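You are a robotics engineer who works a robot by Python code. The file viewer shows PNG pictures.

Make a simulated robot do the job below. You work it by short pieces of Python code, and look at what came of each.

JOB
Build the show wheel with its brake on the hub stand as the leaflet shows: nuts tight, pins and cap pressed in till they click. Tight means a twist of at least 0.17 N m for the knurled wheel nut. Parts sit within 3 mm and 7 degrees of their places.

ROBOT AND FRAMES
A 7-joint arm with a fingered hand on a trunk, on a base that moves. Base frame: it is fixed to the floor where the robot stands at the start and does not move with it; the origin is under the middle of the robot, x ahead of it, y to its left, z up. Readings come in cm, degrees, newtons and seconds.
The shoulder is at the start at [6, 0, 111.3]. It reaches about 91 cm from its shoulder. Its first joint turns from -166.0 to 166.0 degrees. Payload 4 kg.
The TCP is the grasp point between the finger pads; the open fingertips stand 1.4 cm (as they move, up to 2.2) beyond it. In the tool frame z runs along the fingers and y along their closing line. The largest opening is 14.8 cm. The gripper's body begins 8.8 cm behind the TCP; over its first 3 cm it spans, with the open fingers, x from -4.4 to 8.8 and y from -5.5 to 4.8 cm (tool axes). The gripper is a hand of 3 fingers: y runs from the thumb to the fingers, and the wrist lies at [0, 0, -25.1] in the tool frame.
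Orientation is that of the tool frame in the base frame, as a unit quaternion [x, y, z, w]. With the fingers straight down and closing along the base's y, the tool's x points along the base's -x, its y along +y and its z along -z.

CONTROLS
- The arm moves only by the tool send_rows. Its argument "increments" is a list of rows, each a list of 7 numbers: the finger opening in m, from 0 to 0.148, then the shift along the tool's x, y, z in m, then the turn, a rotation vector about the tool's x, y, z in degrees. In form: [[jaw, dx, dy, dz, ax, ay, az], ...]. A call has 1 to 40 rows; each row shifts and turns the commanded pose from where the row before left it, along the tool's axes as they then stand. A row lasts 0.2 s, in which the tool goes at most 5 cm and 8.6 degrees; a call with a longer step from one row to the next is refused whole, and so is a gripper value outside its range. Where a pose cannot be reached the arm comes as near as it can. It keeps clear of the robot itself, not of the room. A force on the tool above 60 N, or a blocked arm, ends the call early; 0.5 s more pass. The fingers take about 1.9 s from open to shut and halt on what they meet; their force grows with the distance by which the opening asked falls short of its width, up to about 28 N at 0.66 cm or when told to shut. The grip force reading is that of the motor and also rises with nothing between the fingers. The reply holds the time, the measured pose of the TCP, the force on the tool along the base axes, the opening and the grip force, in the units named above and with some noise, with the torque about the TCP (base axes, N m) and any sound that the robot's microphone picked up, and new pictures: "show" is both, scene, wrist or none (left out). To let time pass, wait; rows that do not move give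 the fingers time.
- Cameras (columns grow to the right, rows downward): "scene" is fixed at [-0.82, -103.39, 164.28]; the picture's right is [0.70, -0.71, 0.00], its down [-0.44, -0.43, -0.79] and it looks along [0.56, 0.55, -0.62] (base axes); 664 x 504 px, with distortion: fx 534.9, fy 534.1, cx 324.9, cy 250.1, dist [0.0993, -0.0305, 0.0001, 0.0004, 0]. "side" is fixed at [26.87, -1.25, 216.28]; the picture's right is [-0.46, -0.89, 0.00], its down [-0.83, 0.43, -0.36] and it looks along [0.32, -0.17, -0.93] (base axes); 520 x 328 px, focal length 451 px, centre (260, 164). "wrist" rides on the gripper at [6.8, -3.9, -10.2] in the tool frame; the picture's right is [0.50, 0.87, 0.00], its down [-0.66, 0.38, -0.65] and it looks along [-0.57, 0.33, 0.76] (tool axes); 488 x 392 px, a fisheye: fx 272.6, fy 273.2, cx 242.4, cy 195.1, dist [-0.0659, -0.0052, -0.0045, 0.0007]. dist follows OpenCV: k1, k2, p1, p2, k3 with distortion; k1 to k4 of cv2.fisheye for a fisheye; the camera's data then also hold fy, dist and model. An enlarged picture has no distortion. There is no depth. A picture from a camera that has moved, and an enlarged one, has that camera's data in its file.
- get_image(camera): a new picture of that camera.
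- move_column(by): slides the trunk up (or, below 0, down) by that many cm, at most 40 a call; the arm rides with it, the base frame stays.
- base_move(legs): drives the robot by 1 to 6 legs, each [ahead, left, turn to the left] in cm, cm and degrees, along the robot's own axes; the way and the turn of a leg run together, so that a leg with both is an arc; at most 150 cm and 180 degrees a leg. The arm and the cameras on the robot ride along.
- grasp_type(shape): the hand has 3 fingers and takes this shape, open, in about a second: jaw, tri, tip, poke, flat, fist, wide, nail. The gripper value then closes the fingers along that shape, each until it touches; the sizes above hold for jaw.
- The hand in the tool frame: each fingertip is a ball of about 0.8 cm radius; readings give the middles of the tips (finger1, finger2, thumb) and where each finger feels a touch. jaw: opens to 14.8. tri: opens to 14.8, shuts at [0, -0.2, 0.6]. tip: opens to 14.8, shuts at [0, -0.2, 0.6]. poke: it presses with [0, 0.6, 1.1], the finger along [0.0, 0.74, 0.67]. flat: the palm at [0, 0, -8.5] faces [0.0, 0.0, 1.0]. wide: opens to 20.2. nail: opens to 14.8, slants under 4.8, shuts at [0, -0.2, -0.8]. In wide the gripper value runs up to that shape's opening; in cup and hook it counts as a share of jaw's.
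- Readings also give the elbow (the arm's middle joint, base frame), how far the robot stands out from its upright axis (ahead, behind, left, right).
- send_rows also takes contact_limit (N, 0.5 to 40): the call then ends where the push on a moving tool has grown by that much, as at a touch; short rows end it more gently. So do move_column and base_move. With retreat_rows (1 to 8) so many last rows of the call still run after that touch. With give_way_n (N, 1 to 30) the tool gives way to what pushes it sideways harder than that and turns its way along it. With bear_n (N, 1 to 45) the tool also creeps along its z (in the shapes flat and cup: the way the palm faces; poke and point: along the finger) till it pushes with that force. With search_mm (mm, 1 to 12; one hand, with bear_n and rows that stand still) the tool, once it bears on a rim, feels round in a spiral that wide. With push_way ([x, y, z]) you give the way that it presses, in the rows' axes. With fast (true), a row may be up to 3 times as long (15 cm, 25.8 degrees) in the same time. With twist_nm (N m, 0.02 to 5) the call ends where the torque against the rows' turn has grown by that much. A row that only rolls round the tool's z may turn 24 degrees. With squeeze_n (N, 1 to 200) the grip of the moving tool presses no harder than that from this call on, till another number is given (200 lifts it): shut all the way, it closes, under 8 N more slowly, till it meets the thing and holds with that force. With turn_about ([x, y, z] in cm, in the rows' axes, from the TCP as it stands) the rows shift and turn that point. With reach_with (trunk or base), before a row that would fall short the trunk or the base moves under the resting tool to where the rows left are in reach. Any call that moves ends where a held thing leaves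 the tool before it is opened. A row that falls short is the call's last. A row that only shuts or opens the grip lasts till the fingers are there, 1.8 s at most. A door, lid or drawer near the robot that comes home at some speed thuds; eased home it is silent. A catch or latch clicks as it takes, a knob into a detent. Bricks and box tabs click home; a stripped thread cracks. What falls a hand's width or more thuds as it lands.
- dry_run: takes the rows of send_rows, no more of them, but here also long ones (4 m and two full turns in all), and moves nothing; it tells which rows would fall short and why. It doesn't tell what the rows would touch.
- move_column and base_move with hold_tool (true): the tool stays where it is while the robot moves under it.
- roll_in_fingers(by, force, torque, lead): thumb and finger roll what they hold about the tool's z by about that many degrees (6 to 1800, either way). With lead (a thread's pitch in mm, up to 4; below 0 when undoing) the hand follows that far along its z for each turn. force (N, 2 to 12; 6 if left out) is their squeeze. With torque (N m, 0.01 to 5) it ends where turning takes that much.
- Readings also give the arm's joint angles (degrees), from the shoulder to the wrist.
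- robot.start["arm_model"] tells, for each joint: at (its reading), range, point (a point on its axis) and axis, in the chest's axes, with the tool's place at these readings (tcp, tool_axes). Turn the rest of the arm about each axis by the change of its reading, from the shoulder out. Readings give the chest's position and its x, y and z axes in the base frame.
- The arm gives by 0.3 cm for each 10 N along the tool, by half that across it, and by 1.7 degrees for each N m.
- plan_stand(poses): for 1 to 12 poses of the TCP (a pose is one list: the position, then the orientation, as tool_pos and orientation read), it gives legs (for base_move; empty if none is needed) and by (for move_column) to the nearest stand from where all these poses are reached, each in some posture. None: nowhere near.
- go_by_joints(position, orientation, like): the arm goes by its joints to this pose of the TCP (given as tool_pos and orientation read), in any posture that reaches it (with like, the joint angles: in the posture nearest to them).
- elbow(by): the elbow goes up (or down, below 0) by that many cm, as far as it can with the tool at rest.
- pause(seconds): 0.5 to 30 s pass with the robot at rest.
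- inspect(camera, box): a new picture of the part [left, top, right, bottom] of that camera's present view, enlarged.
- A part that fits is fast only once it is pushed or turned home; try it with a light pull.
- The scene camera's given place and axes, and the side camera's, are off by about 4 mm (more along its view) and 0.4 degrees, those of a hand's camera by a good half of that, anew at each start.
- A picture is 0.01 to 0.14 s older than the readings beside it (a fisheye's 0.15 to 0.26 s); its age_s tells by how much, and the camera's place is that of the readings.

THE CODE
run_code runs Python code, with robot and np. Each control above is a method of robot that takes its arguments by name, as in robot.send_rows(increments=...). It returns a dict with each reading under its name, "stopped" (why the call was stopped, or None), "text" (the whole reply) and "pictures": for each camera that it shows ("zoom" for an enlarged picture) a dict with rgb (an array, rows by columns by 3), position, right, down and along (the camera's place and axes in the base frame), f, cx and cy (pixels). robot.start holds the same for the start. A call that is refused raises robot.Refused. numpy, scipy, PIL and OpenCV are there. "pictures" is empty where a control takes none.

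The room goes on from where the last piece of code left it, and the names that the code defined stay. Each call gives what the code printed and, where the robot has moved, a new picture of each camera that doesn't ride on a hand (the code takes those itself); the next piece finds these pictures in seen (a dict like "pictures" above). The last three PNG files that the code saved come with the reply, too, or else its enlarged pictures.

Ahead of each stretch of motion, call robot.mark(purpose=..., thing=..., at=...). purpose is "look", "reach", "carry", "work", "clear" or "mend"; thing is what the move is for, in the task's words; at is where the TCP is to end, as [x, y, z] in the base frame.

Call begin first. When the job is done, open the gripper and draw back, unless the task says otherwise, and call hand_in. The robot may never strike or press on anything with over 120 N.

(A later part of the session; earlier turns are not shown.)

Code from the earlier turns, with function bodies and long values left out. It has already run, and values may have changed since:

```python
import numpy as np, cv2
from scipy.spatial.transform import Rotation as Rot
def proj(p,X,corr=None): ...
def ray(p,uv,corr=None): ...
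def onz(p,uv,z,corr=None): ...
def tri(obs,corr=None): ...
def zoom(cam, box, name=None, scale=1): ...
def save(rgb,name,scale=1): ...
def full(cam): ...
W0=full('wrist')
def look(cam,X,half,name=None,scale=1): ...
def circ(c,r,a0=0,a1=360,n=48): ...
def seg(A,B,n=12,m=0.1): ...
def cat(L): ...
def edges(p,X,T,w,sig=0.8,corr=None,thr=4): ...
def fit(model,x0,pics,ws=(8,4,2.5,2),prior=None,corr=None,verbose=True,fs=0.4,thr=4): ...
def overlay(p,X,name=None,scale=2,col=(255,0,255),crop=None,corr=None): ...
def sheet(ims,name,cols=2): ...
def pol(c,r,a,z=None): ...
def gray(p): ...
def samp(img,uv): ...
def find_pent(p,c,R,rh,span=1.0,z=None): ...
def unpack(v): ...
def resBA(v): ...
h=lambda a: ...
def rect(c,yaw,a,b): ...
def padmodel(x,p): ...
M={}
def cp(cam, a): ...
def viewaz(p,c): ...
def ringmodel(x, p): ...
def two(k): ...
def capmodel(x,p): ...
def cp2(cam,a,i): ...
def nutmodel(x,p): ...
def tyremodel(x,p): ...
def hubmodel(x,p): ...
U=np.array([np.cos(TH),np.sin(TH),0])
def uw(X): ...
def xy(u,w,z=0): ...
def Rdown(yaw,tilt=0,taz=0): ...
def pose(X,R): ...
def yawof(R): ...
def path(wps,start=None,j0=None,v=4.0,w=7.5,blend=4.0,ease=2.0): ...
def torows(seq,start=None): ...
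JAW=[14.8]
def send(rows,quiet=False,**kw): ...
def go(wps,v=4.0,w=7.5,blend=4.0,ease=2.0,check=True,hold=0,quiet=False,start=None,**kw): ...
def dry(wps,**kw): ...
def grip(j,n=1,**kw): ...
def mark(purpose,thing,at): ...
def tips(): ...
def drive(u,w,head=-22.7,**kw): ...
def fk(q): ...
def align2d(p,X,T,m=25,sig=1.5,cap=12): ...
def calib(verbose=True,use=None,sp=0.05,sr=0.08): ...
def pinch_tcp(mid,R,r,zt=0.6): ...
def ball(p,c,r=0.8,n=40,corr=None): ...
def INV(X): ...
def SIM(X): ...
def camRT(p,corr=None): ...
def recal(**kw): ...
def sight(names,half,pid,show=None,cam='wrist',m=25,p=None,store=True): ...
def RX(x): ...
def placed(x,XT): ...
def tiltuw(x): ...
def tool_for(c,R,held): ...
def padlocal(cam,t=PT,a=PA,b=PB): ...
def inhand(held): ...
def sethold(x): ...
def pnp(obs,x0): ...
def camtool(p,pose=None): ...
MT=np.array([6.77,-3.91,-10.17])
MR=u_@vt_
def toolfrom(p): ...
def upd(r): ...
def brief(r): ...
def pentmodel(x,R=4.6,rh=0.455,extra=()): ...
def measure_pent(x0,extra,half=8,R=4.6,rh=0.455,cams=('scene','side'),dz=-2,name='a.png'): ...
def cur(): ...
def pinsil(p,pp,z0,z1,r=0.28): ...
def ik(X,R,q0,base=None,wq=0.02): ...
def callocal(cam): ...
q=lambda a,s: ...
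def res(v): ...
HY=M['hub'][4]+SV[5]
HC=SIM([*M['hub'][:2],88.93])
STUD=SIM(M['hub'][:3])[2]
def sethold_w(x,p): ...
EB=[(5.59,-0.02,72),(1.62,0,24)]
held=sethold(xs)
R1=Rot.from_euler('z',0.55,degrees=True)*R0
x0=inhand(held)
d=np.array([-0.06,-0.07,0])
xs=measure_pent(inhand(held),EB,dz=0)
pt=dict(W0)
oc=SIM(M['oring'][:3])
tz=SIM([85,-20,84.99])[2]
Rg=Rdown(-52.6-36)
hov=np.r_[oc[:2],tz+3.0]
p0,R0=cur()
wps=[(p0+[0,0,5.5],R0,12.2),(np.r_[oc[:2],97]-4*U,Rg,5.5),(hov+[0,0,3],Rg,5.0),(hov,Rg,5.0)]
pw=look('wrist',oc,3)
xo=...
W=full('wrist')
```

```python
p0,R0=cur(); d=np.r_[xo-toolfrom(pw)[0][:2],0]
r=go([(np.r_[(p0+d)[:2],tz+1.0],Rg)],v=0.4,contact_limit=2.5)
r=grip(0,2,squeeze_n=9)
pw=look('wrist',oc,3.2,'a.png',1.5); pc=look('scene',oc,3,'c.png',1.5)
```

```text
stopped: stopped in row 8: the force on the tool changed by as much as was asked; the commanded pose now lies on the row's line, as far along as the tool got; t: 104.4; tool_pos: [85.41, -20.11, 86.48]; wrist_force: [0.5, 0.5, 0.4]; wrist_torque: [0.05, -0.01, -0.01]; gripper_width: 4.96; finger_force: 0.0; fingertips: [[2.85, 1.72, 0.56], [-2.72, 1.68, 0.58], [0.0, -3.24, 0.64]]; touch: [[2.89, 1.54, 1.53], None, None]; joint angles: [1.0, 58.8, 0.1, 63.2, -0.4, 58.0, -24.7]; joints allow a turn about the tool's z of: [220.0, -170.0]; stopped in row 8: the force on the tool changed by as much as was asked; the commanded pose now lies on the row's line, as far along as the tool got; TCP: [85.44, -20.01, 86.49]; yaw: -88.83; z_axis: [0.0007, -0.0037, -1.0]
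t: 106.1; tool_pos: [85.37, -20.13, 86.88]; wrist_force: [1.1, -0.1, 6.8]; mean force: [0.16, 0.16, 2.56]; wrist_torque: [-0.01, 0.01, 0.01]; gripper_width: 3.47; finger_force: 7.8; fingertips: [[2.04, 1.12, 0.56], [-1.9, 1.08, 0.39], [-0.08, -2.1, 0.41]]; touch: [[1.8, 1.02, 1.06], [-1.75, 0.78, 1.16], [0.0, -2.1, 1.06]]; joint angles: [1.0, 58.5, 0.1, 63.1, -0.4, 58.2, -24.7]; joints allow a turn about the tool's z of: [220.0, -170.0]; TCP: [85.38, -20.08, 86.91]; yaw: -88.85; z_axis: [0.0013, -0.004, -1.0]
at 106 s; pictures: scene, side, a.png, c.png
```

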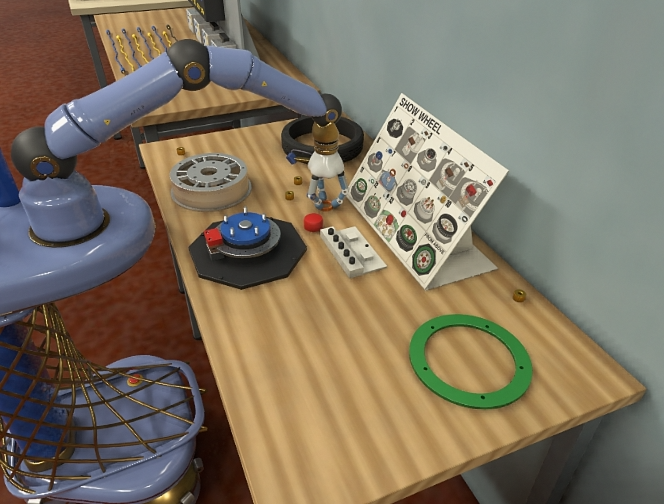

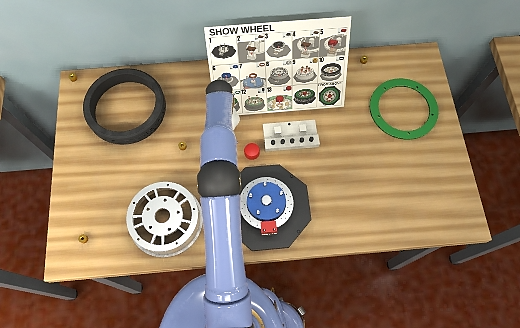

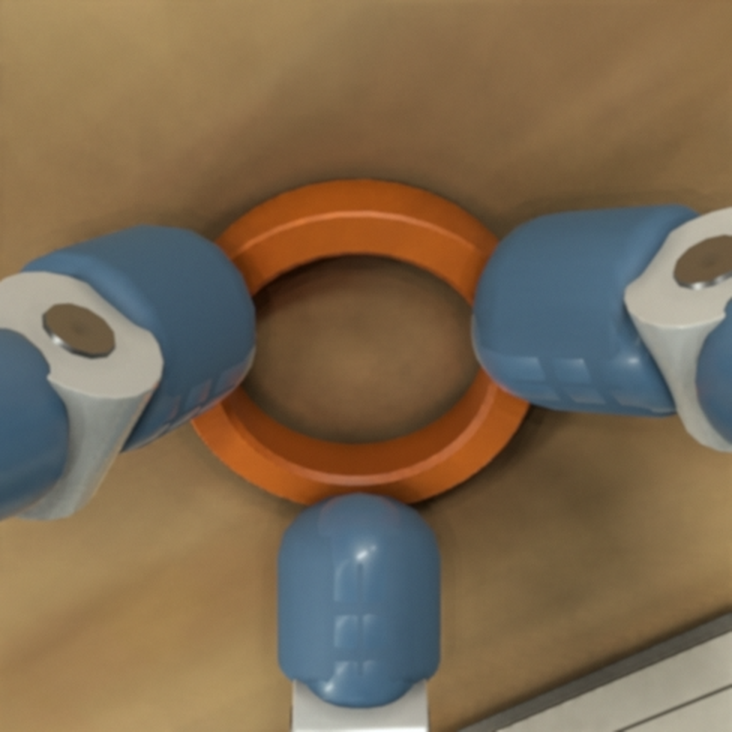

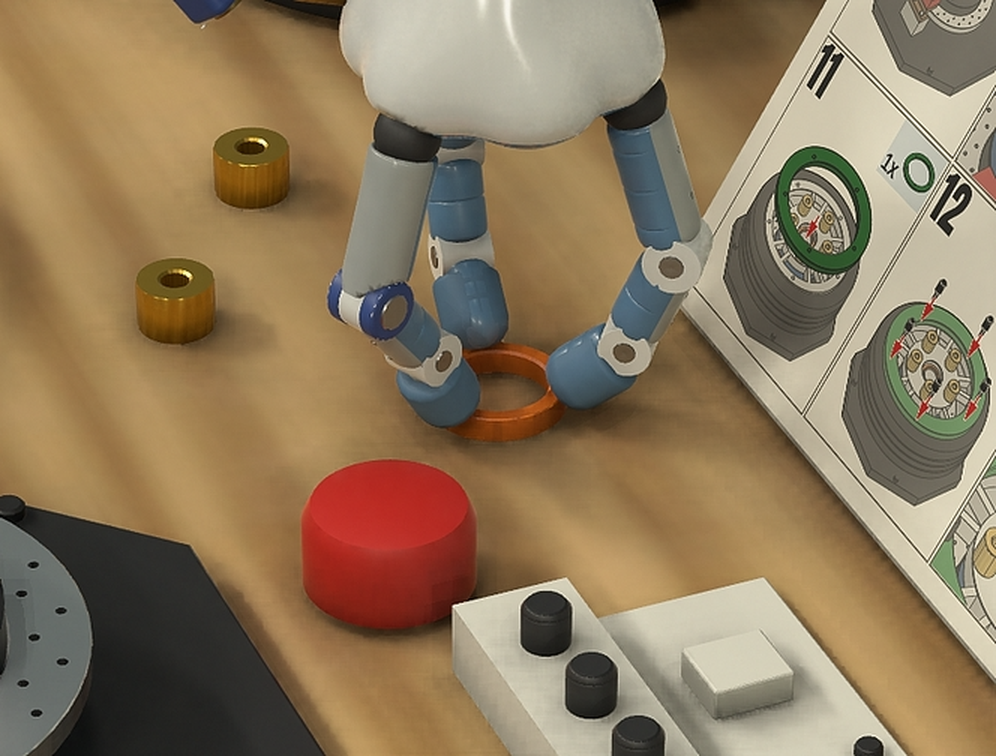

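```python
p0,R0=cur()
mark('mend','centring ring',np.r_[oc[:2],tz+5])
r=go([(p0+[0,0,0.5],R0,4.8),(np.r_[oc[:2],tz+5.0],R0,5.0)],v=2,quiet=True)
r=upd(robot.grasp_type(shape='nail')); JAW[0]=14.8; print(r['text'])
r=grip(4.8,2)
pw=look('wrist',cur()[0],4.2,'a.png',1.5); pc=look('scene',cur()[0],3,'c.png',1.5)
```

```text
t: 108.1
tool_pos: [85.38, -19.95, 89.62]
orientation: [0.7, 0.714, -0.002, 0.002]
wrist_force: [0.1, 0.1, 0.3]
wrist_torque: [0.01, -0.02, 0.03]
gripper_width: 13.85
finger_force: 0.1
shape: nail
fingertips: [[7.02, 4.14, 0.72], [-6.98, 4.14, 0.59], [0.01, -7.96, 0.58]]
joint angles: [0.9, 55.8, 0.1, 63.0, -0.4, 61.0, -24.6]
elbow: [57.77, -7.99, 127.09]
trunk travel left (down, up): [-54.8, 4.2]
robot x, y, heading: [24.7, 6.59, -23.0]
stands out: [73.8, 32.5, 31.6, 31.6]
chest position: [24.82, 6.64, 111.28]
chest axes: [[0.9224, -0.3863, -0.0001], [0.3863, 0.9224, -0.0001], [0.0002, 0.0, 1.0]]
t: 110.8; tool_pos: [85.38, -19.95, 89.62]; wrist_force: [0.7, -0.3, 0.6]; mean force: [-0.06, -0.17, 0.36]; wrist_torque: [-0.01, 0.01, 0.0]; gripper_width: 4.82; finger_force: 0.1; fingertips: [[2.75, 1.55, -0.77], [-2.68, 1.45, -0.7], [-0.06, -3.22, -0.83]]; joint angles: [0.9, 55.9, 0.1, 63.0, -0.4, 61.0, -24.6]; joints allow a turn about the tool's z of: [220.0, -170.0]; TCP: [85.38, -19.88, 89.63]; yaw: -88.81; z_axis: [-0.0006, -0.006, -1.0]
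at 111 s; pictures: scene, side, a.png, c.png
```

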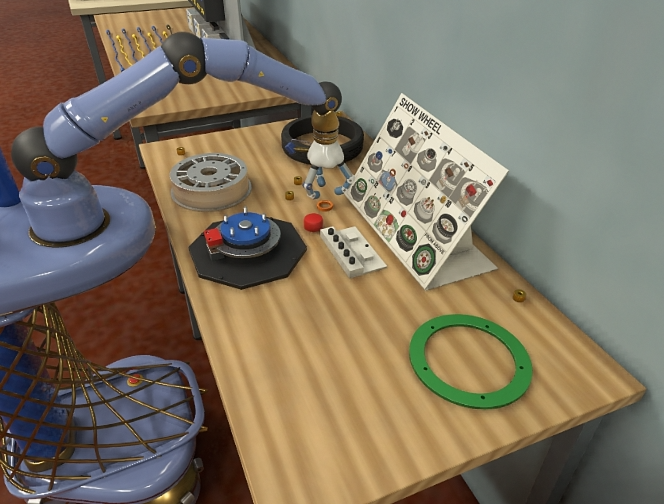

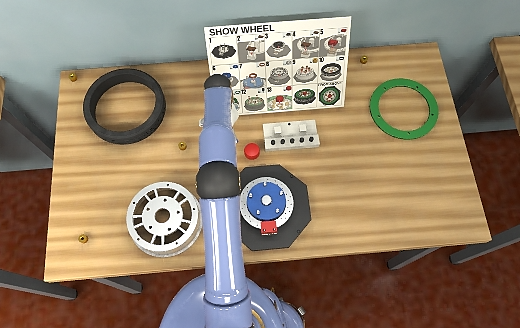

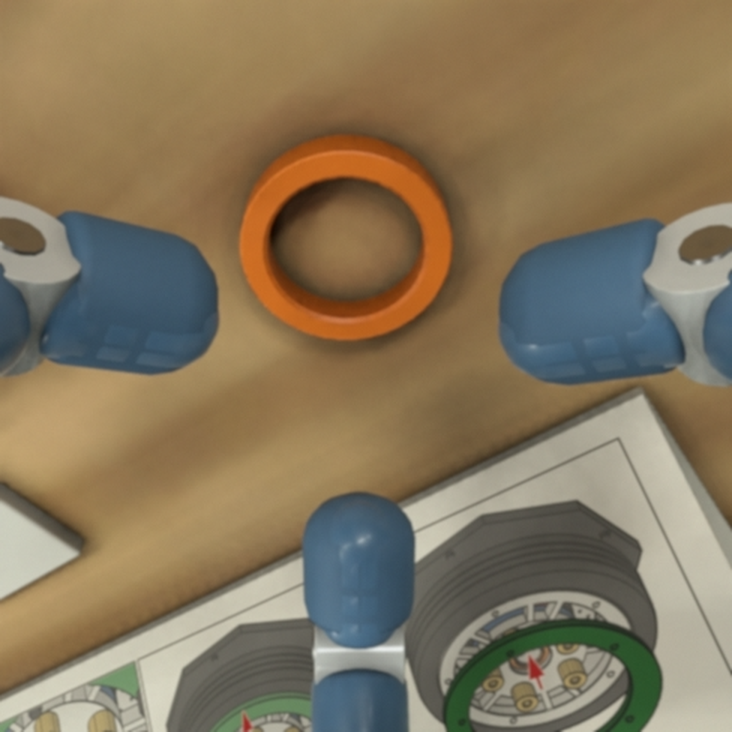

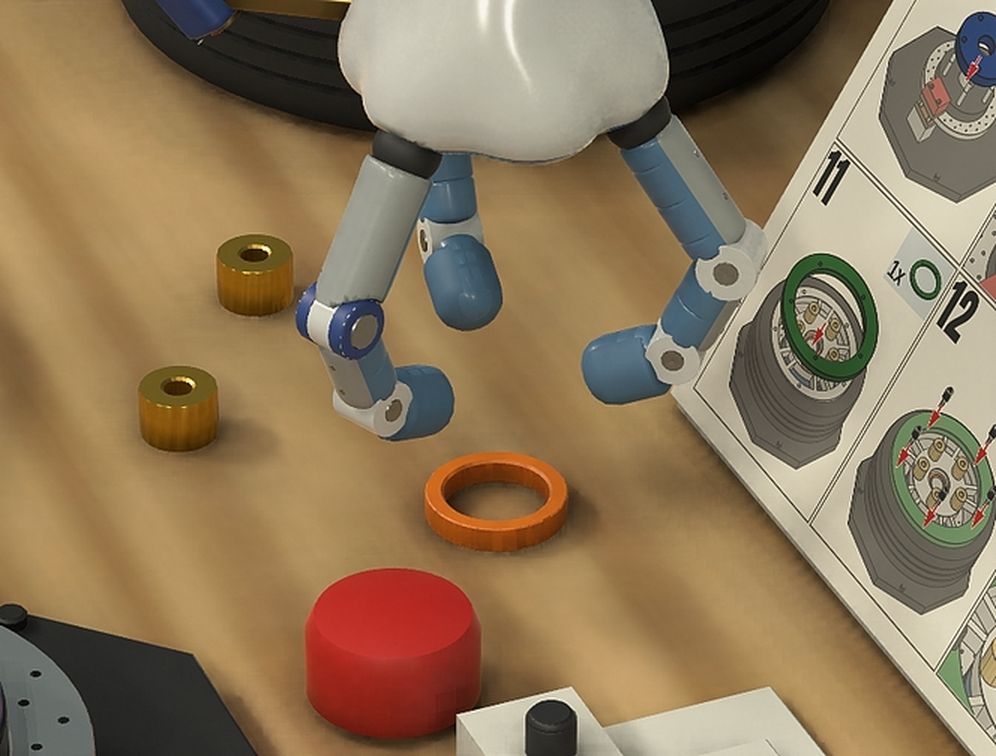

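```python
pd=look('scene',oc,3); pw=look('wrist',oc,3)
RM=lambda c:cat([circ(c,2.07,n=48),circ(c,1.58,n=36)])
for p in (pd,pw): xo=fit(lambda x,p:RM([x[0],x[1],oc[2]]),oc[:2]+align2d(p,*RM(oc),m=30)[0][:2],[p],ws=(4,3,2))
p0,R0=cur(); d=np.r_[xo-toolfrom(pw)[0][:2],0]; print(d,oc-p0)
d=(d+np.r_[(oc-p0)[:2],0])/2
mark('reach','centring ring',np.r_[oc[:2],tz+0.1])
r=go([(np.r_[(p0+d)[:2],tz+0.9],Rg)],v=1.5,quiet=True)
p0,R0=cur()
r=go([(np.r_[p0[:2],tz-0.5],R0)],v=0.3,contact_limit=3)
r=send([[0,0,0,0,0,0,0]]*3,squeeze_n=5,bear_n=3)
pw=look('wrist',oc,3.6,'a.png',1.5); pc=look('scene',oc,3,'c.png',1.5)
```

```text
[ 85.184 -19.972] [('scene', 84, 84, 0.31)]
[ 85.091 -19.899] [('wrist', 82, 84, 0.85)]
[-0.283 -0.081  0.   ] [ 0.054 -0.178 -3.764]
stopped: stopped in row 8: the force on the tool changed by as much as was asked; the commanded pose now lies on the row's line, as far along as the tool got; t: 114.3; tool_pos: [85.4, -20.07, 85.04]; wrist_force: [-0.5, -0.2, 2.3]; wrist_torque: [0.02, 0.03, -0.01]; gripper_width: 4.83; finger_force: 0.0; fingertips: [[2.82, 1.66, -0.84], [-2.68, 1.45, -0.7], [-0.06, -3.22, -0.83]]; touch: [None, [-2.31, 1.4, -0.04], [-0.13, -2.78, -0.09]]; joint angles: [1.5, 60.4, 0.5, 62.8, -0.2, 57.0, -25.1]; joints allow a turn about the tool's z of: [220.0, -170.0]; stopped in row 8: the force on the tool changed by as much as was asked; the commanded pose now lies on the row's line, as far along as the tool got; TCP: [85.38, -20.04, 85.04]; yaw: -88.78; z_axis: [-0.0001, 0.0063, -1.0]
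t: 115.7; tool_pos: [85.34, -20.07, 84.96]; wrist_force: [0.5, 0.1, 2.5]; mean force: [0.23, -0.03, 2.11]; wrist_torque: [0.0, 0.0, 0.01]; gripper_width: 3.81; finger_force: 4.9; fingertips: [[2.27, 1.35, -0.91], [-2.34, 1.37, -0.88], [-0.02, -2.65, -0.91]]; touch: [[1.71, 1.15, -0.74], [-1.78, 1.02, -0.83], [0.0, -2.21, -0.71]]; joint angles: [1.5, 60.5, 0.5, 62.7, -0.2, 57.0, -25.1]; joints allow a turn about the tool's z of: [220.0, -170.0]; TCP: [85.36, -20.01, 84.94]; yaw: -88.74; z_axis: [-0.0018, 0.0076, -1.0]
at 116 s; pictures: scene, side, a.png, c.png
```

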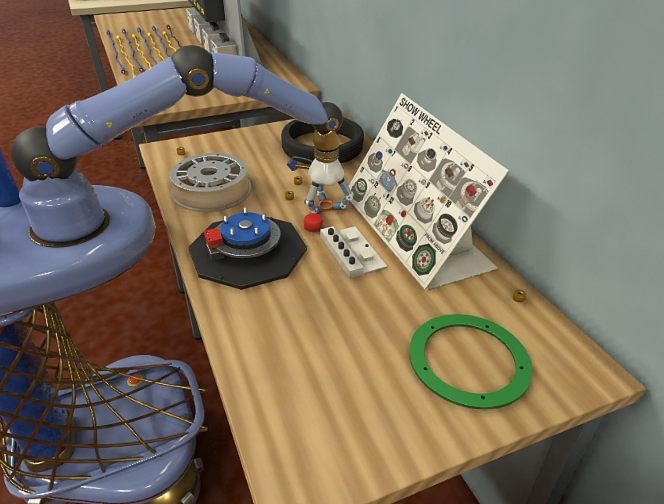

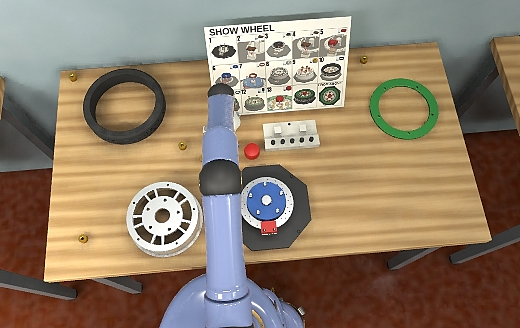

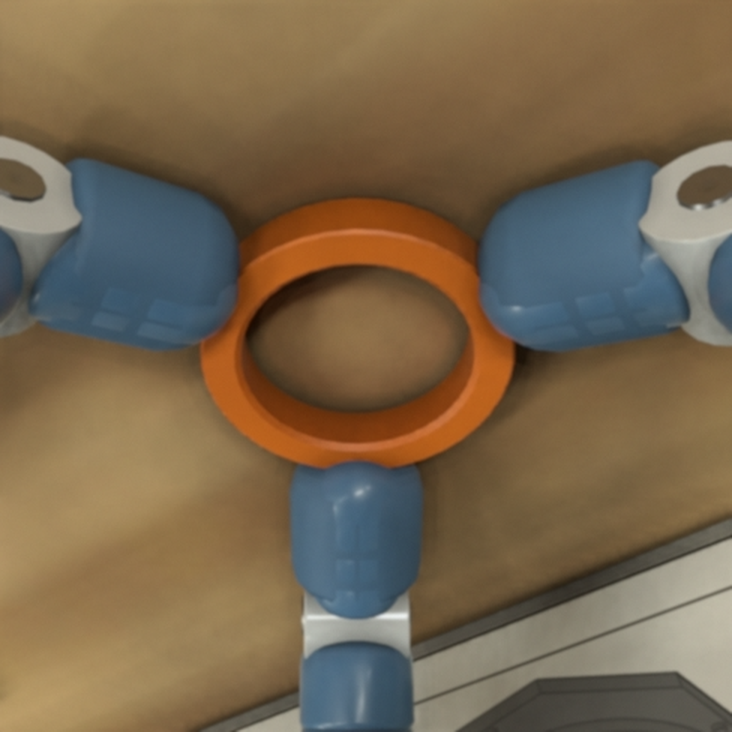

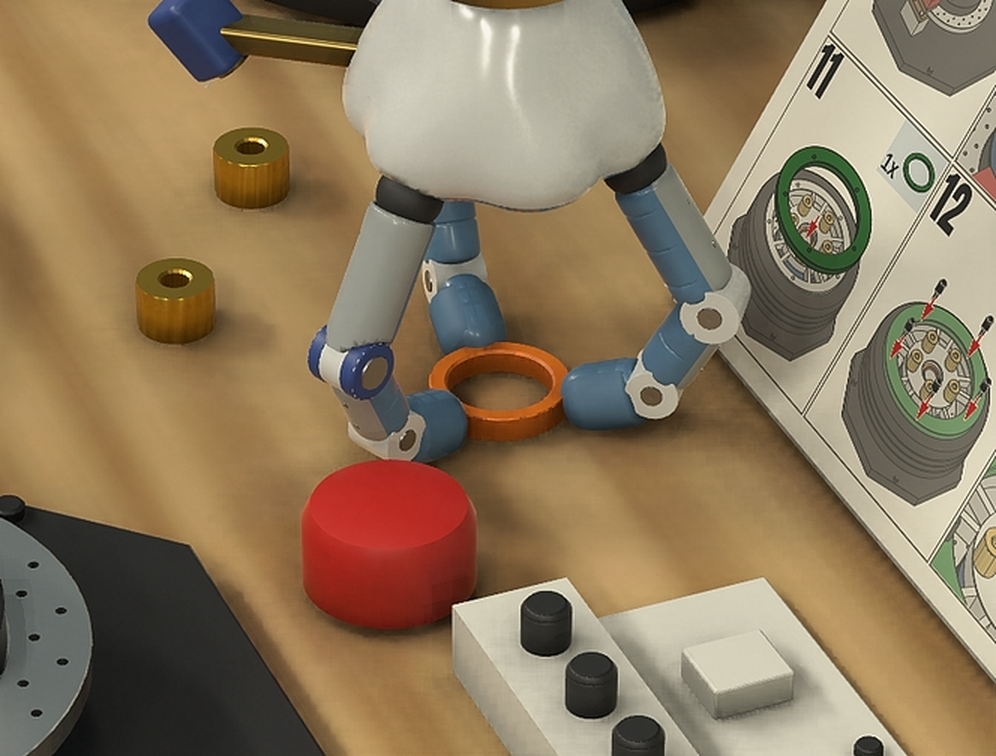

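```python
p0,R0=cur()
ringm=lambda x,p:placed([x[0],x[1],x[2],0,x[3],x[4]],cat([circ([0,0,0],2.07,n=60),circ([0,0,0],1.58,n=48)]))
xw=fit(ringm,[p0[0],p0[1],oc[2],0,0],[pw],ws=(8,4,3,2),prior=[.3,.3,.1,2,2])
held=sethold_w([*xw[:3],0,0,0],pw); print(held[0])
tg=np.r_[HC[:2],STUD+0.1]-np.r_[R0.apply(held[0])[:2],0]
mark('carry','centring ring',tg)
r=go([(p0+[0,0,2.5],R0)],v=0.8,ease=1,quiet=True); print(r.get('touch'),r['stopped'])
if r.get('touch') and all(r['touch']):
    p0,R0=cur()
    r=go([(p0+[0,0,8]-3*U,None),(tg+[0,0,3]+3*U,Rg),(tg,Rg)],v=3,hold=3)
    x0=inhand(held)
    pw=look('wrist',x0[:3],5,'a.png',2); pc=look('scene',x0[:3],3,'c.png',1.6)
```

```text
[ 85.346 -20.003  85.889  -0.598   0.454] [('wrist', 99, 108, 0.5)]
[-0.038 -0.029 -0.963]
[[1.74, 1.07, -0.8], [-1.76, 1.0, -0.84], [-0.01, -1.95, -0.81]] None
t: 120.6; tool_pos: [58.93, -20.19, 94.59]; wrist_force: [0.6, 0.0, -0.6]; mean force: [-0.25, -0.14, -0.03]; wrist_torque: [-0.03, 0.02, -0.02]; gripper_width: 3.76; finger_force: 5.1; fingertips: [[2.27, 1.35, -0.91], [-2.16, 1.4, -0.81], [0.0, -2.64, -0.76]]; touch: [[1.7, 1.06, -0.83], [-1.84, 1.07, -0.74], [0.13, -1.98, -0.81]]; joint angles: [16.7, 18.2, -1.2, 121.8, 0.5, 40.0, -42.7]; joints allow a turn about the tool's z of: [270.0, -190.0]; TCP: [59.0, -20.2, 94.6]; yaw: -88.31; z_axis: [-0.0008, -0.0017, -1.0]
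at 121 s; pictures: scene, side, a.png, c.png
```

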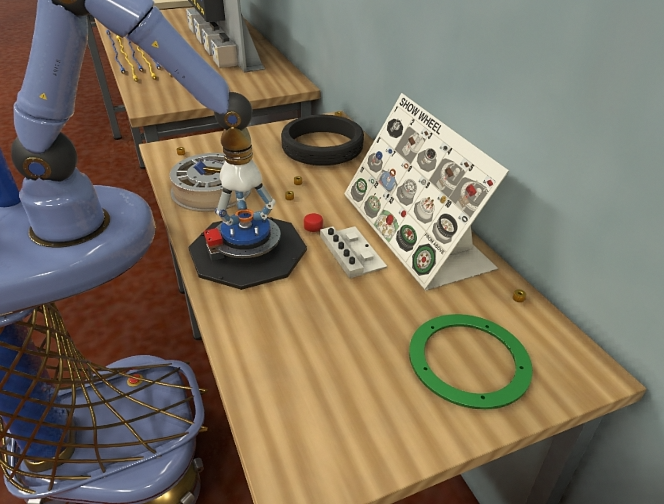

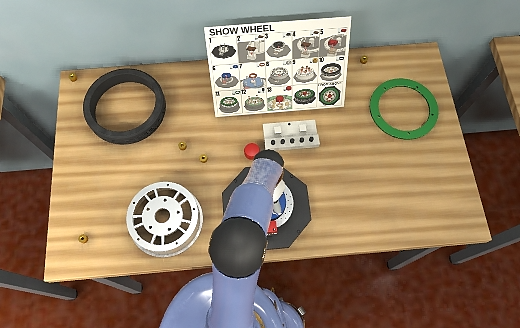

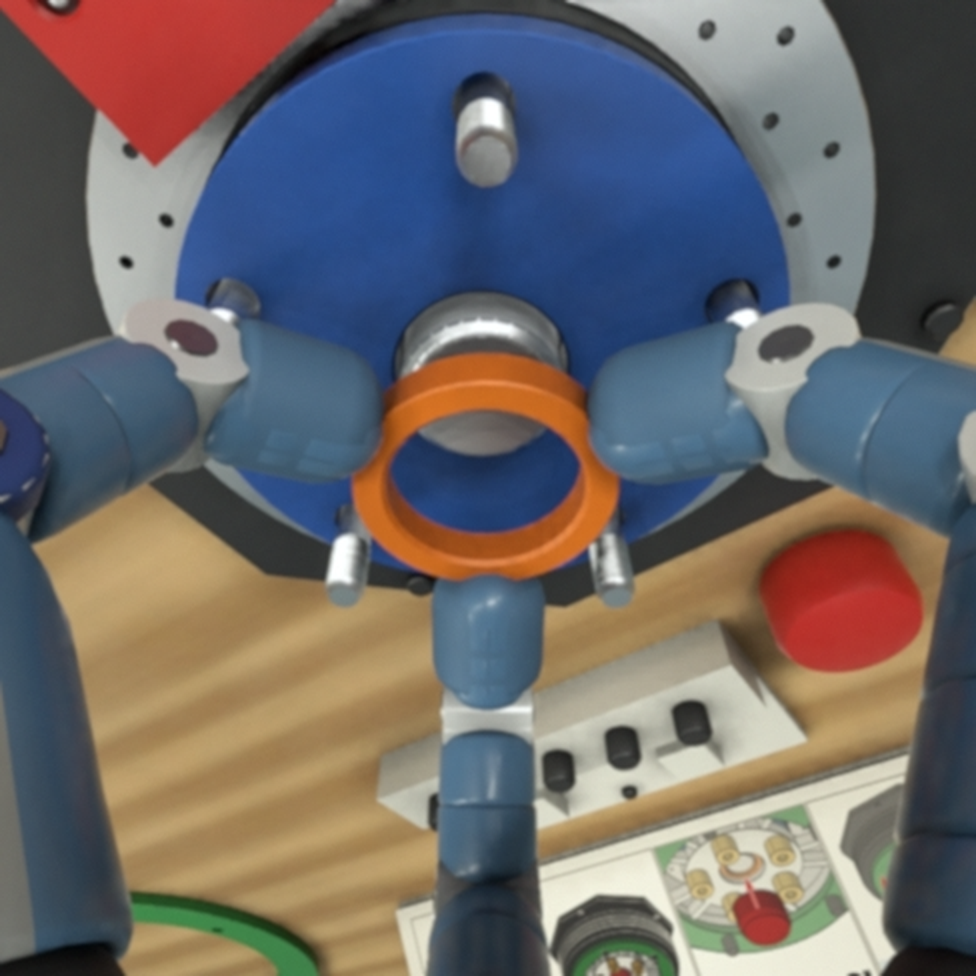

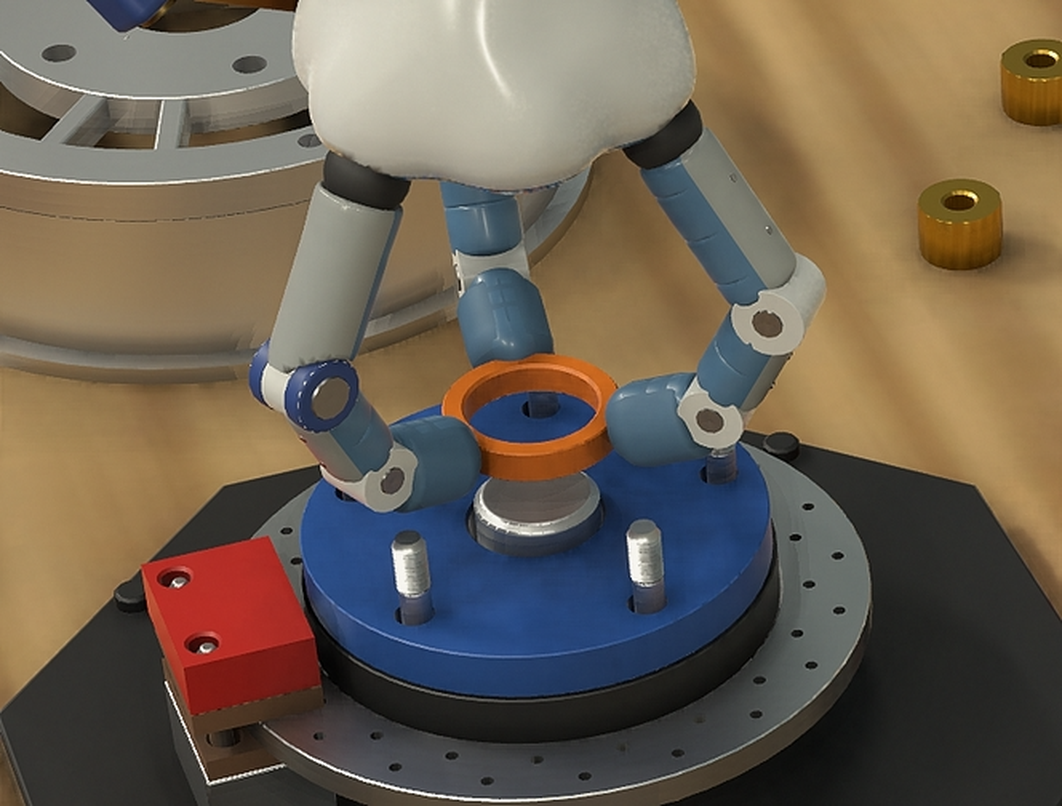

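```python
def jointfit(objmodel,x0,prior,static,pw,others,ws=(6,4,2.5,2),name='a.png',thr=1.5,sd=0.15):
    n=len(x0)
    def m(v,p):
        X,T=objmodel(v[:n],p)
        if p['cam']=='wrist': return np.r_[X,static[0]]+v[n:],np.r_[T,static[1]]
        return X,T
    v=fit(m,np.r_[x0,0,0,0],[pw]+others,ws=ws,prior=list(prior)+[sd]*3,thr=thr)
    if name: sheet([overlay(p,m(v,p)[0],scale=1.6) for p in [pw]+others],name,len(others)+1)
    return v[:n],v[n:]
xb=fit(lambda x,p:cat([circ(x,5.59,n=90)]),[HC[0],HC[1],92.27],[pc],ws=(3,2),prior=[1,1,0.02]); print(xb[:2]-HC[:2])
static=cat([circ(xb,5.59,60,185,n=50)]+[circ(pol([HC[0],HC[1],STUD],4.61,HY+72*i),0.285,n=14) for i in (0,2,4)]+[circ([HC[0]-0.045,HC[1]+0.02,89.89],7.88,50,110,n=20),circ([HC[0]-0.045,HC[1]+0.02,89.89],7.88,165,200,n=12)])
xr,dw=jointfit(ringm,[*x0[:3],0,0],[.3,.3,.3,3,3],static,pw,[pc]); print(xr[:2]-HC[:2],xr[2]-0.73,SIM([58.6,-20,92.89])[2])
```

```text
[ 58.806 -20.232  92.405] [('scene', 70, 90, 0.11)]
[-0.14  -0.107]
[ 58.955 -20.293  95.629   1.187   0.773   0.076   0.13    0.006] [('wrist', 195, 232, 0.71), ('scene', 103, 108, 0.39)]
[ 0.009 -0.168] 94.89902422101481 93.02845412332574
at 121 s; pictures: none, as the robot has not moved
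```

```python
BOSS=SIM([58.6,-20,92.89])[2]
xb=fit(lambda x,p:cat([circ([x[0],x[1],92.3],5.59,n=90)]),[HC[0],HC[1]],[pc],ws=(3,2)); print(xb[:2]-HC[:2])
static=cat([circ([*xb,92.3],5.59,60,185,n=40)]+[circ(pol([HC[0],HC[1],STUD],4.61,HY+72*i),0.285,n=20) for i in (0,2,4)]+[circ([HC[0]-0.045,HC[1]+0.02,89.89],7.88,50,110,n=20),circ([HC[0]-0.045,HC[1]+0.02,89.89],7.88,165,200,n=12)])
def jointfit(objmodel,x0,prior,static,pw,others,ws=(6,4,2.5,2),name='a.png',thr=1.5,sd=0.15):
    n=len(x0)
    def m(v,p):
        X,T=objmodel(v[:n],p)
        if p['cam']=='wrist': return np.r_[X,static[0]]+v[n:],np.r_[T,static[1]]
        return X,T
    v=fit(m,np.r_[x0,0,0,0],[pw]+others,ws=ws,prior=list(prior)+[sd]*3,thr=thr)
    if name: sheet([overlay(p,m(v,p)[0],scale=1.45 if p['cam']!='wrist' else 1.9) for p in [pw]+others],name,2)
    return v[:n],v[n:]
def ringm2(x,p):
    a=viewaz(p,x)
    return placed([x[0],x[1],x[2],0,x[3],x[4]],cat([circ([0,0,-0.04],2.09,a+100,a+260,n=30),circ([0,0,-0.04],1.55,a-60,a+60,n=24),circ([0,0,-0.7],2.09,a-50,a+50,n=24),circ([0,0,-0.69],1.55,a+140,a+220,n=20)]))
xr,dw=jointfit(ringm2,xr,[.3,.3,.3,3,3],static,pw,[pc]); print(xr[:2]-HC[:2],xr[2]-0.73,BOSS)
```

```text
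[ 58.888 -20.119] [('scene', 74, 90, 0.14)]
[-0.058  0.006]
[ 59.025 -20.222  95.576   0.871  -0.358   0.029   0.017   0.025] [('wrist', 205, 230, 0.3), ('scene', 98, 98, 0.5)]
[ 0.079 -0.097] 94.84634765328714 93.02845412332574
at 121 s; pictures: a.png
```

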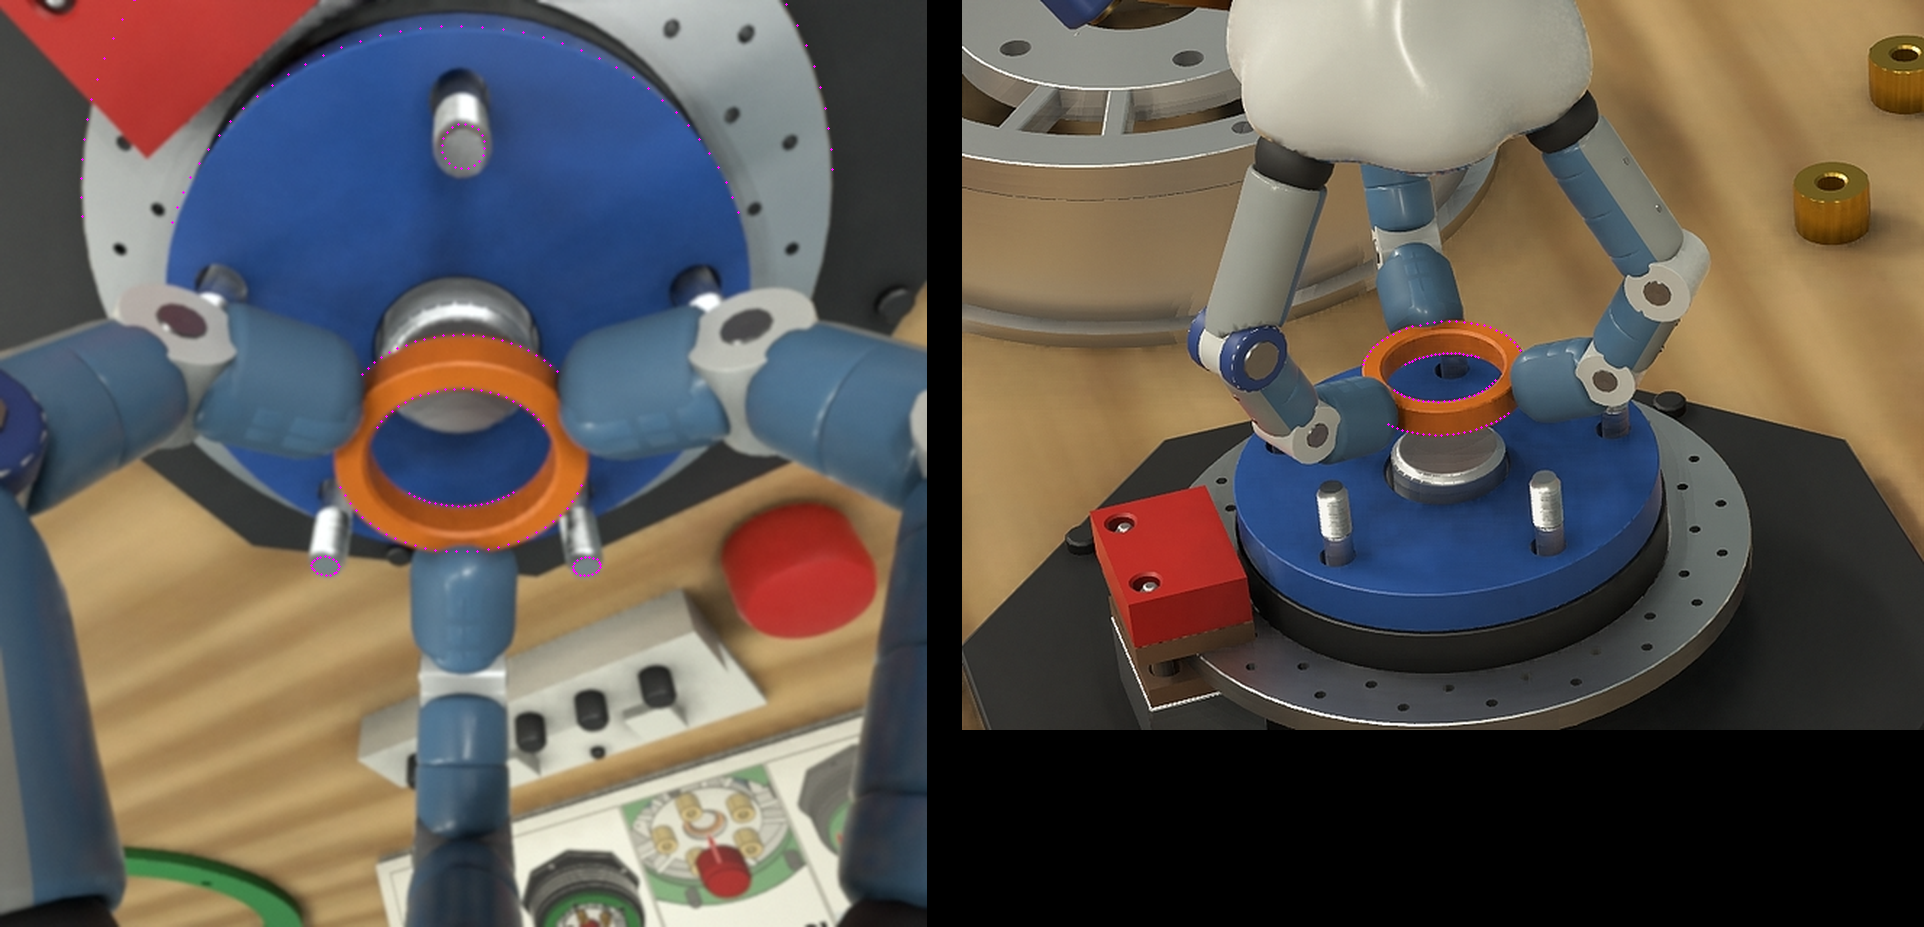

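```python
held=sethold([*xr[:3],0,0,0]); p0,R0=cur(); d=np.r_[HC[:2]-xr[:2],0]
mark('carry','centring ring',p0+d+[0,0,-2.4])
r=go([(p0+d+[0,0,-0.4],R0),(p0+d+[0,0,-2.4],R0)],v=0.3,blend=0.1,contact_limit=2.5)
r=upd(robot.pause(seconds=0.5)); brief(r)
x0=inhand(held); pw=look('wrist',x0[:3],5); pc=look('scene',x0[:3],3)
xr,dw=jointfit(ringm2,[*x0[:3],0,0],[.3,.3,.3,3,3],static,pw,[pc]); print(xr[:2]-HC[:2],xr[2]-0.73,BOSS)
```

```text
stopped: stopped in row 7: the force on the tool changed by as much as was asked; the commanded pose now lies on the row's line, as far along as the tool got; t: 122.6; tool_pos: [58.87, -20.21, 93.49]; wrist_force: [-0.4, 1.7, 0.2]; wrist_torque: [0.0, 0.02, -0.06]; gripper_width: 3.72; finger_force: 4.6; fingertips: [[2.29, 1.44, -0.79], [-2.3, 1.27, -0.79], [-0.03, -2.57, -0.84]]; touch: [[1.78, 1.21, -0.88], [-1.75, 1.01, -0.72], [-0.07, -2.66, -0.79]]; joint angles: [16.7, 19.5, -1.2, 122.4, 0.5, 38.1, -42.6]; joints allow a turn about the tool's z of: [270.0, -190.0]; stopped in row 7: the force on the tool changed by as much as was asked; the commanded pose now lies on the row's line, as far along as the tool got; TCP: [58.87, -20.06, 93.56]; yaw: -88.35; z_axis: [-0.0008, -0.0015, -1.0]
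t: 123.1; tool_pos: [58.84, -20.23, 93.5]; wrist_force: [1.5, 2.3, 1.0]; mean force: [0.48, 1.02, 0.66]; wrist_torque: [-0.03, 0.07, -0.09]; gripper_width: 3.76; finger_force: 5.0; fingertips: [[2.31, 1.27, -0.78], [-2.21, 1.42, -0.8], [-0.03, -2.57, -0.84]]; touch: [[1.83, 1.09, -0.83], [-1.68, 0.96, -0.77], [-0.26, -2.87, -0.82]]; joint angles: [16.7, 19.5, -1.2, 122.5, 0.5, 38.0, -42.6]; TCP: [58.84, -20.08, 93.57]; yaw: -88.37; z_axis: [-0.0023, -0.0018, -1.0]
[ 58.974 -20.123  94.431  -1.693  -0.181  -0.148   0.21    0.193] [('wrist', 198, 230, 0.32), ('scene', 96, 98, 0.38)]
[0.028 0.002] 93.70085893952123 93.02845412332574
at 123 s; pictures: scene, side, a.png
```

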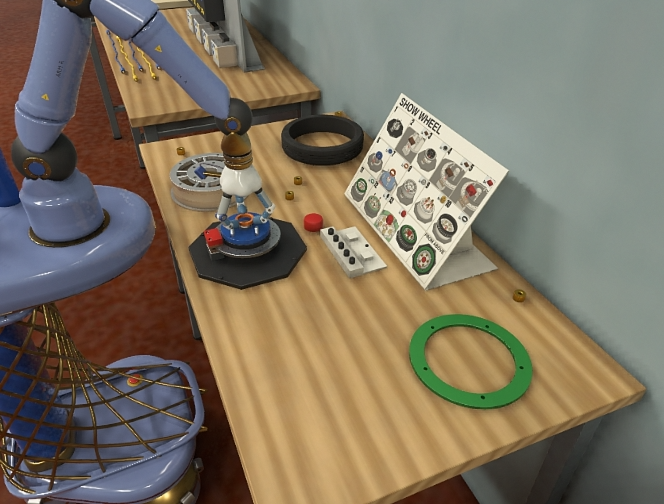

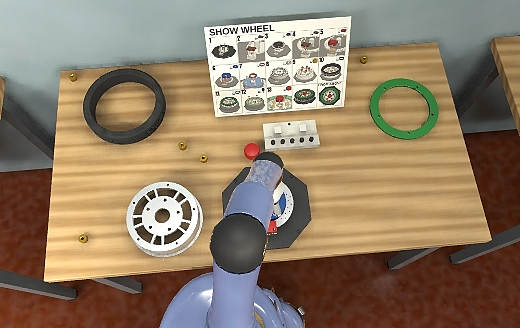

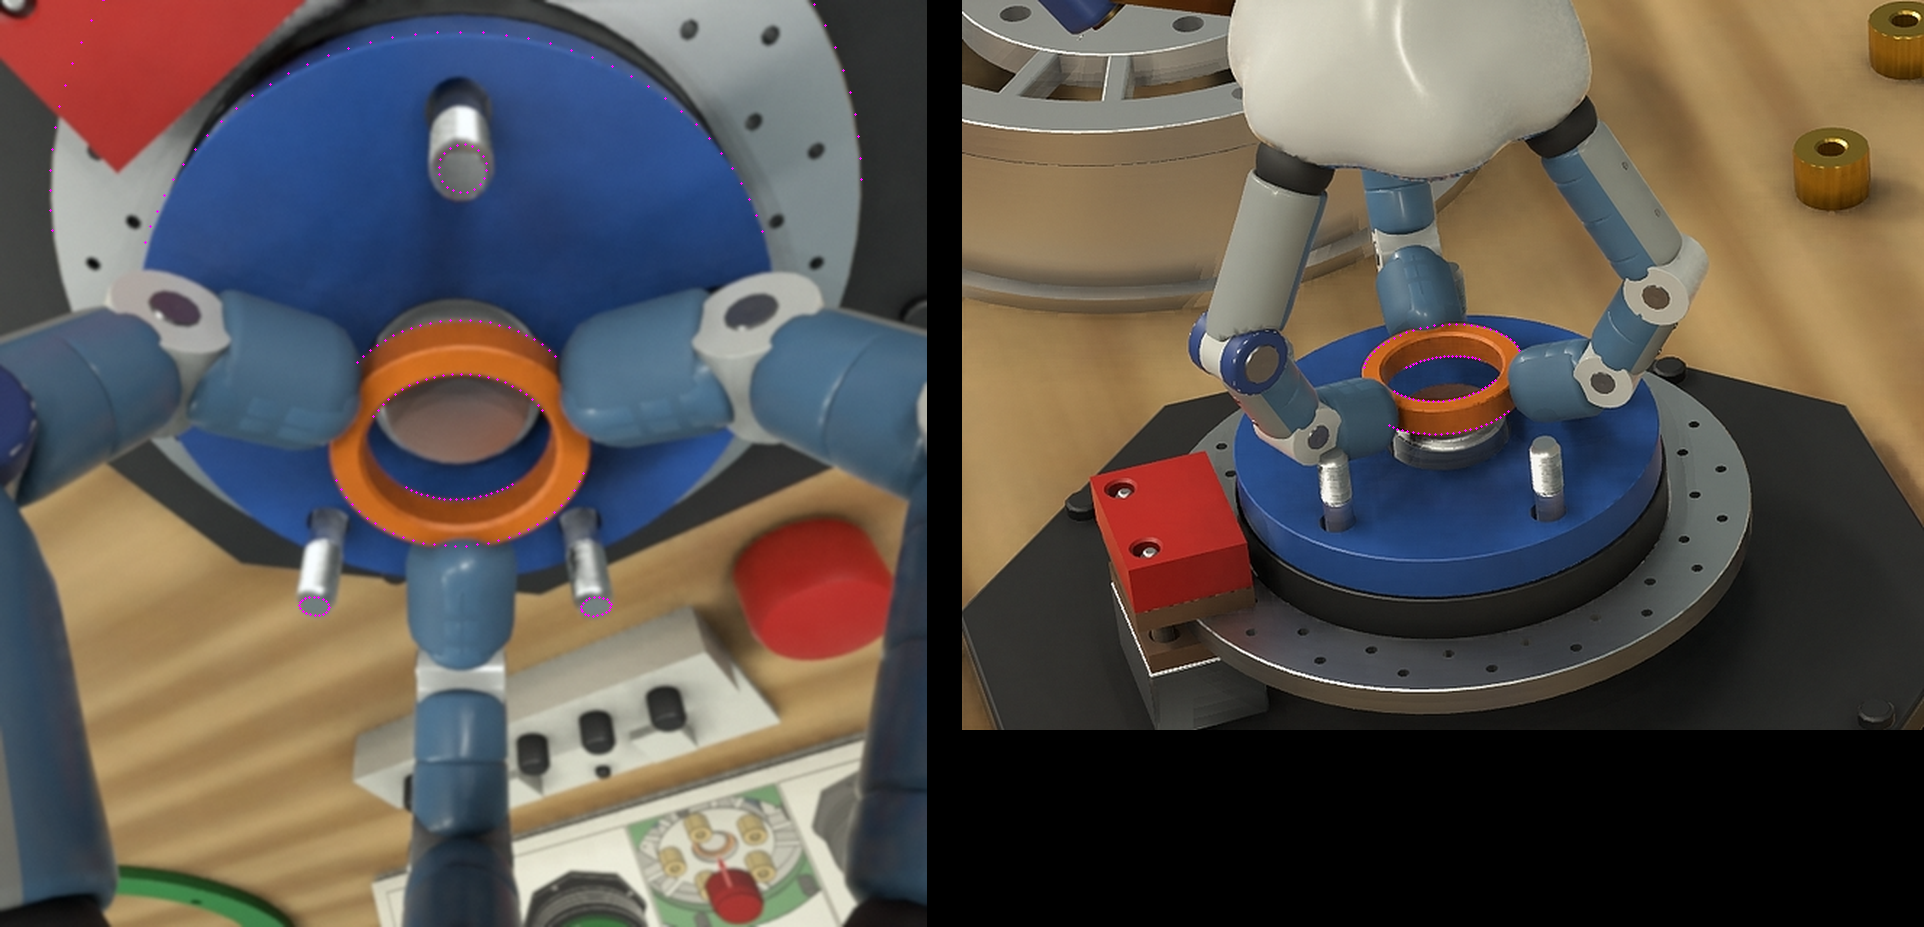

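```python
mark('clear','centring ring',cur()[0])
r=grip(4.7,3)
pw=look('wrist',[HC[0],HC[1],93],4,'a.png',1.5); pc=look('scene',[HC[0],HC[1],93],3,'c.png',1.6)
```

```text
t: 124.6; tool_pos: [58.84, -20.21, 93.53]; wrist_force: [1.6, 2.9, 1.9]; mean force: [1.15, 2.26, 1.35]; wrist_torque: [-0.04, 0.1, -0.14]; gripper_width: 4.72; finger_force: 0.1; fingertips: [[2.68, 1.48, -0.79], [-2.63, 1.63, -0.9], [-0.03, -3.16, -0.97]]; touch: [None, None, [-0.56, -4.22, -0.76]]; joint angles: [16.6, 19.5, -1.3, 122.4, 0.4, 38.2, -42.4]; joints allow a turn about the tool's z of: [270.0, -190.0]; TCP: [58.85, -20.16, 93.54]; yaw: -88.32; z_axis: [-0.0033, -0.0022, -1.0]
at 125 s; pictures: scene, side, a.png, c.png
```

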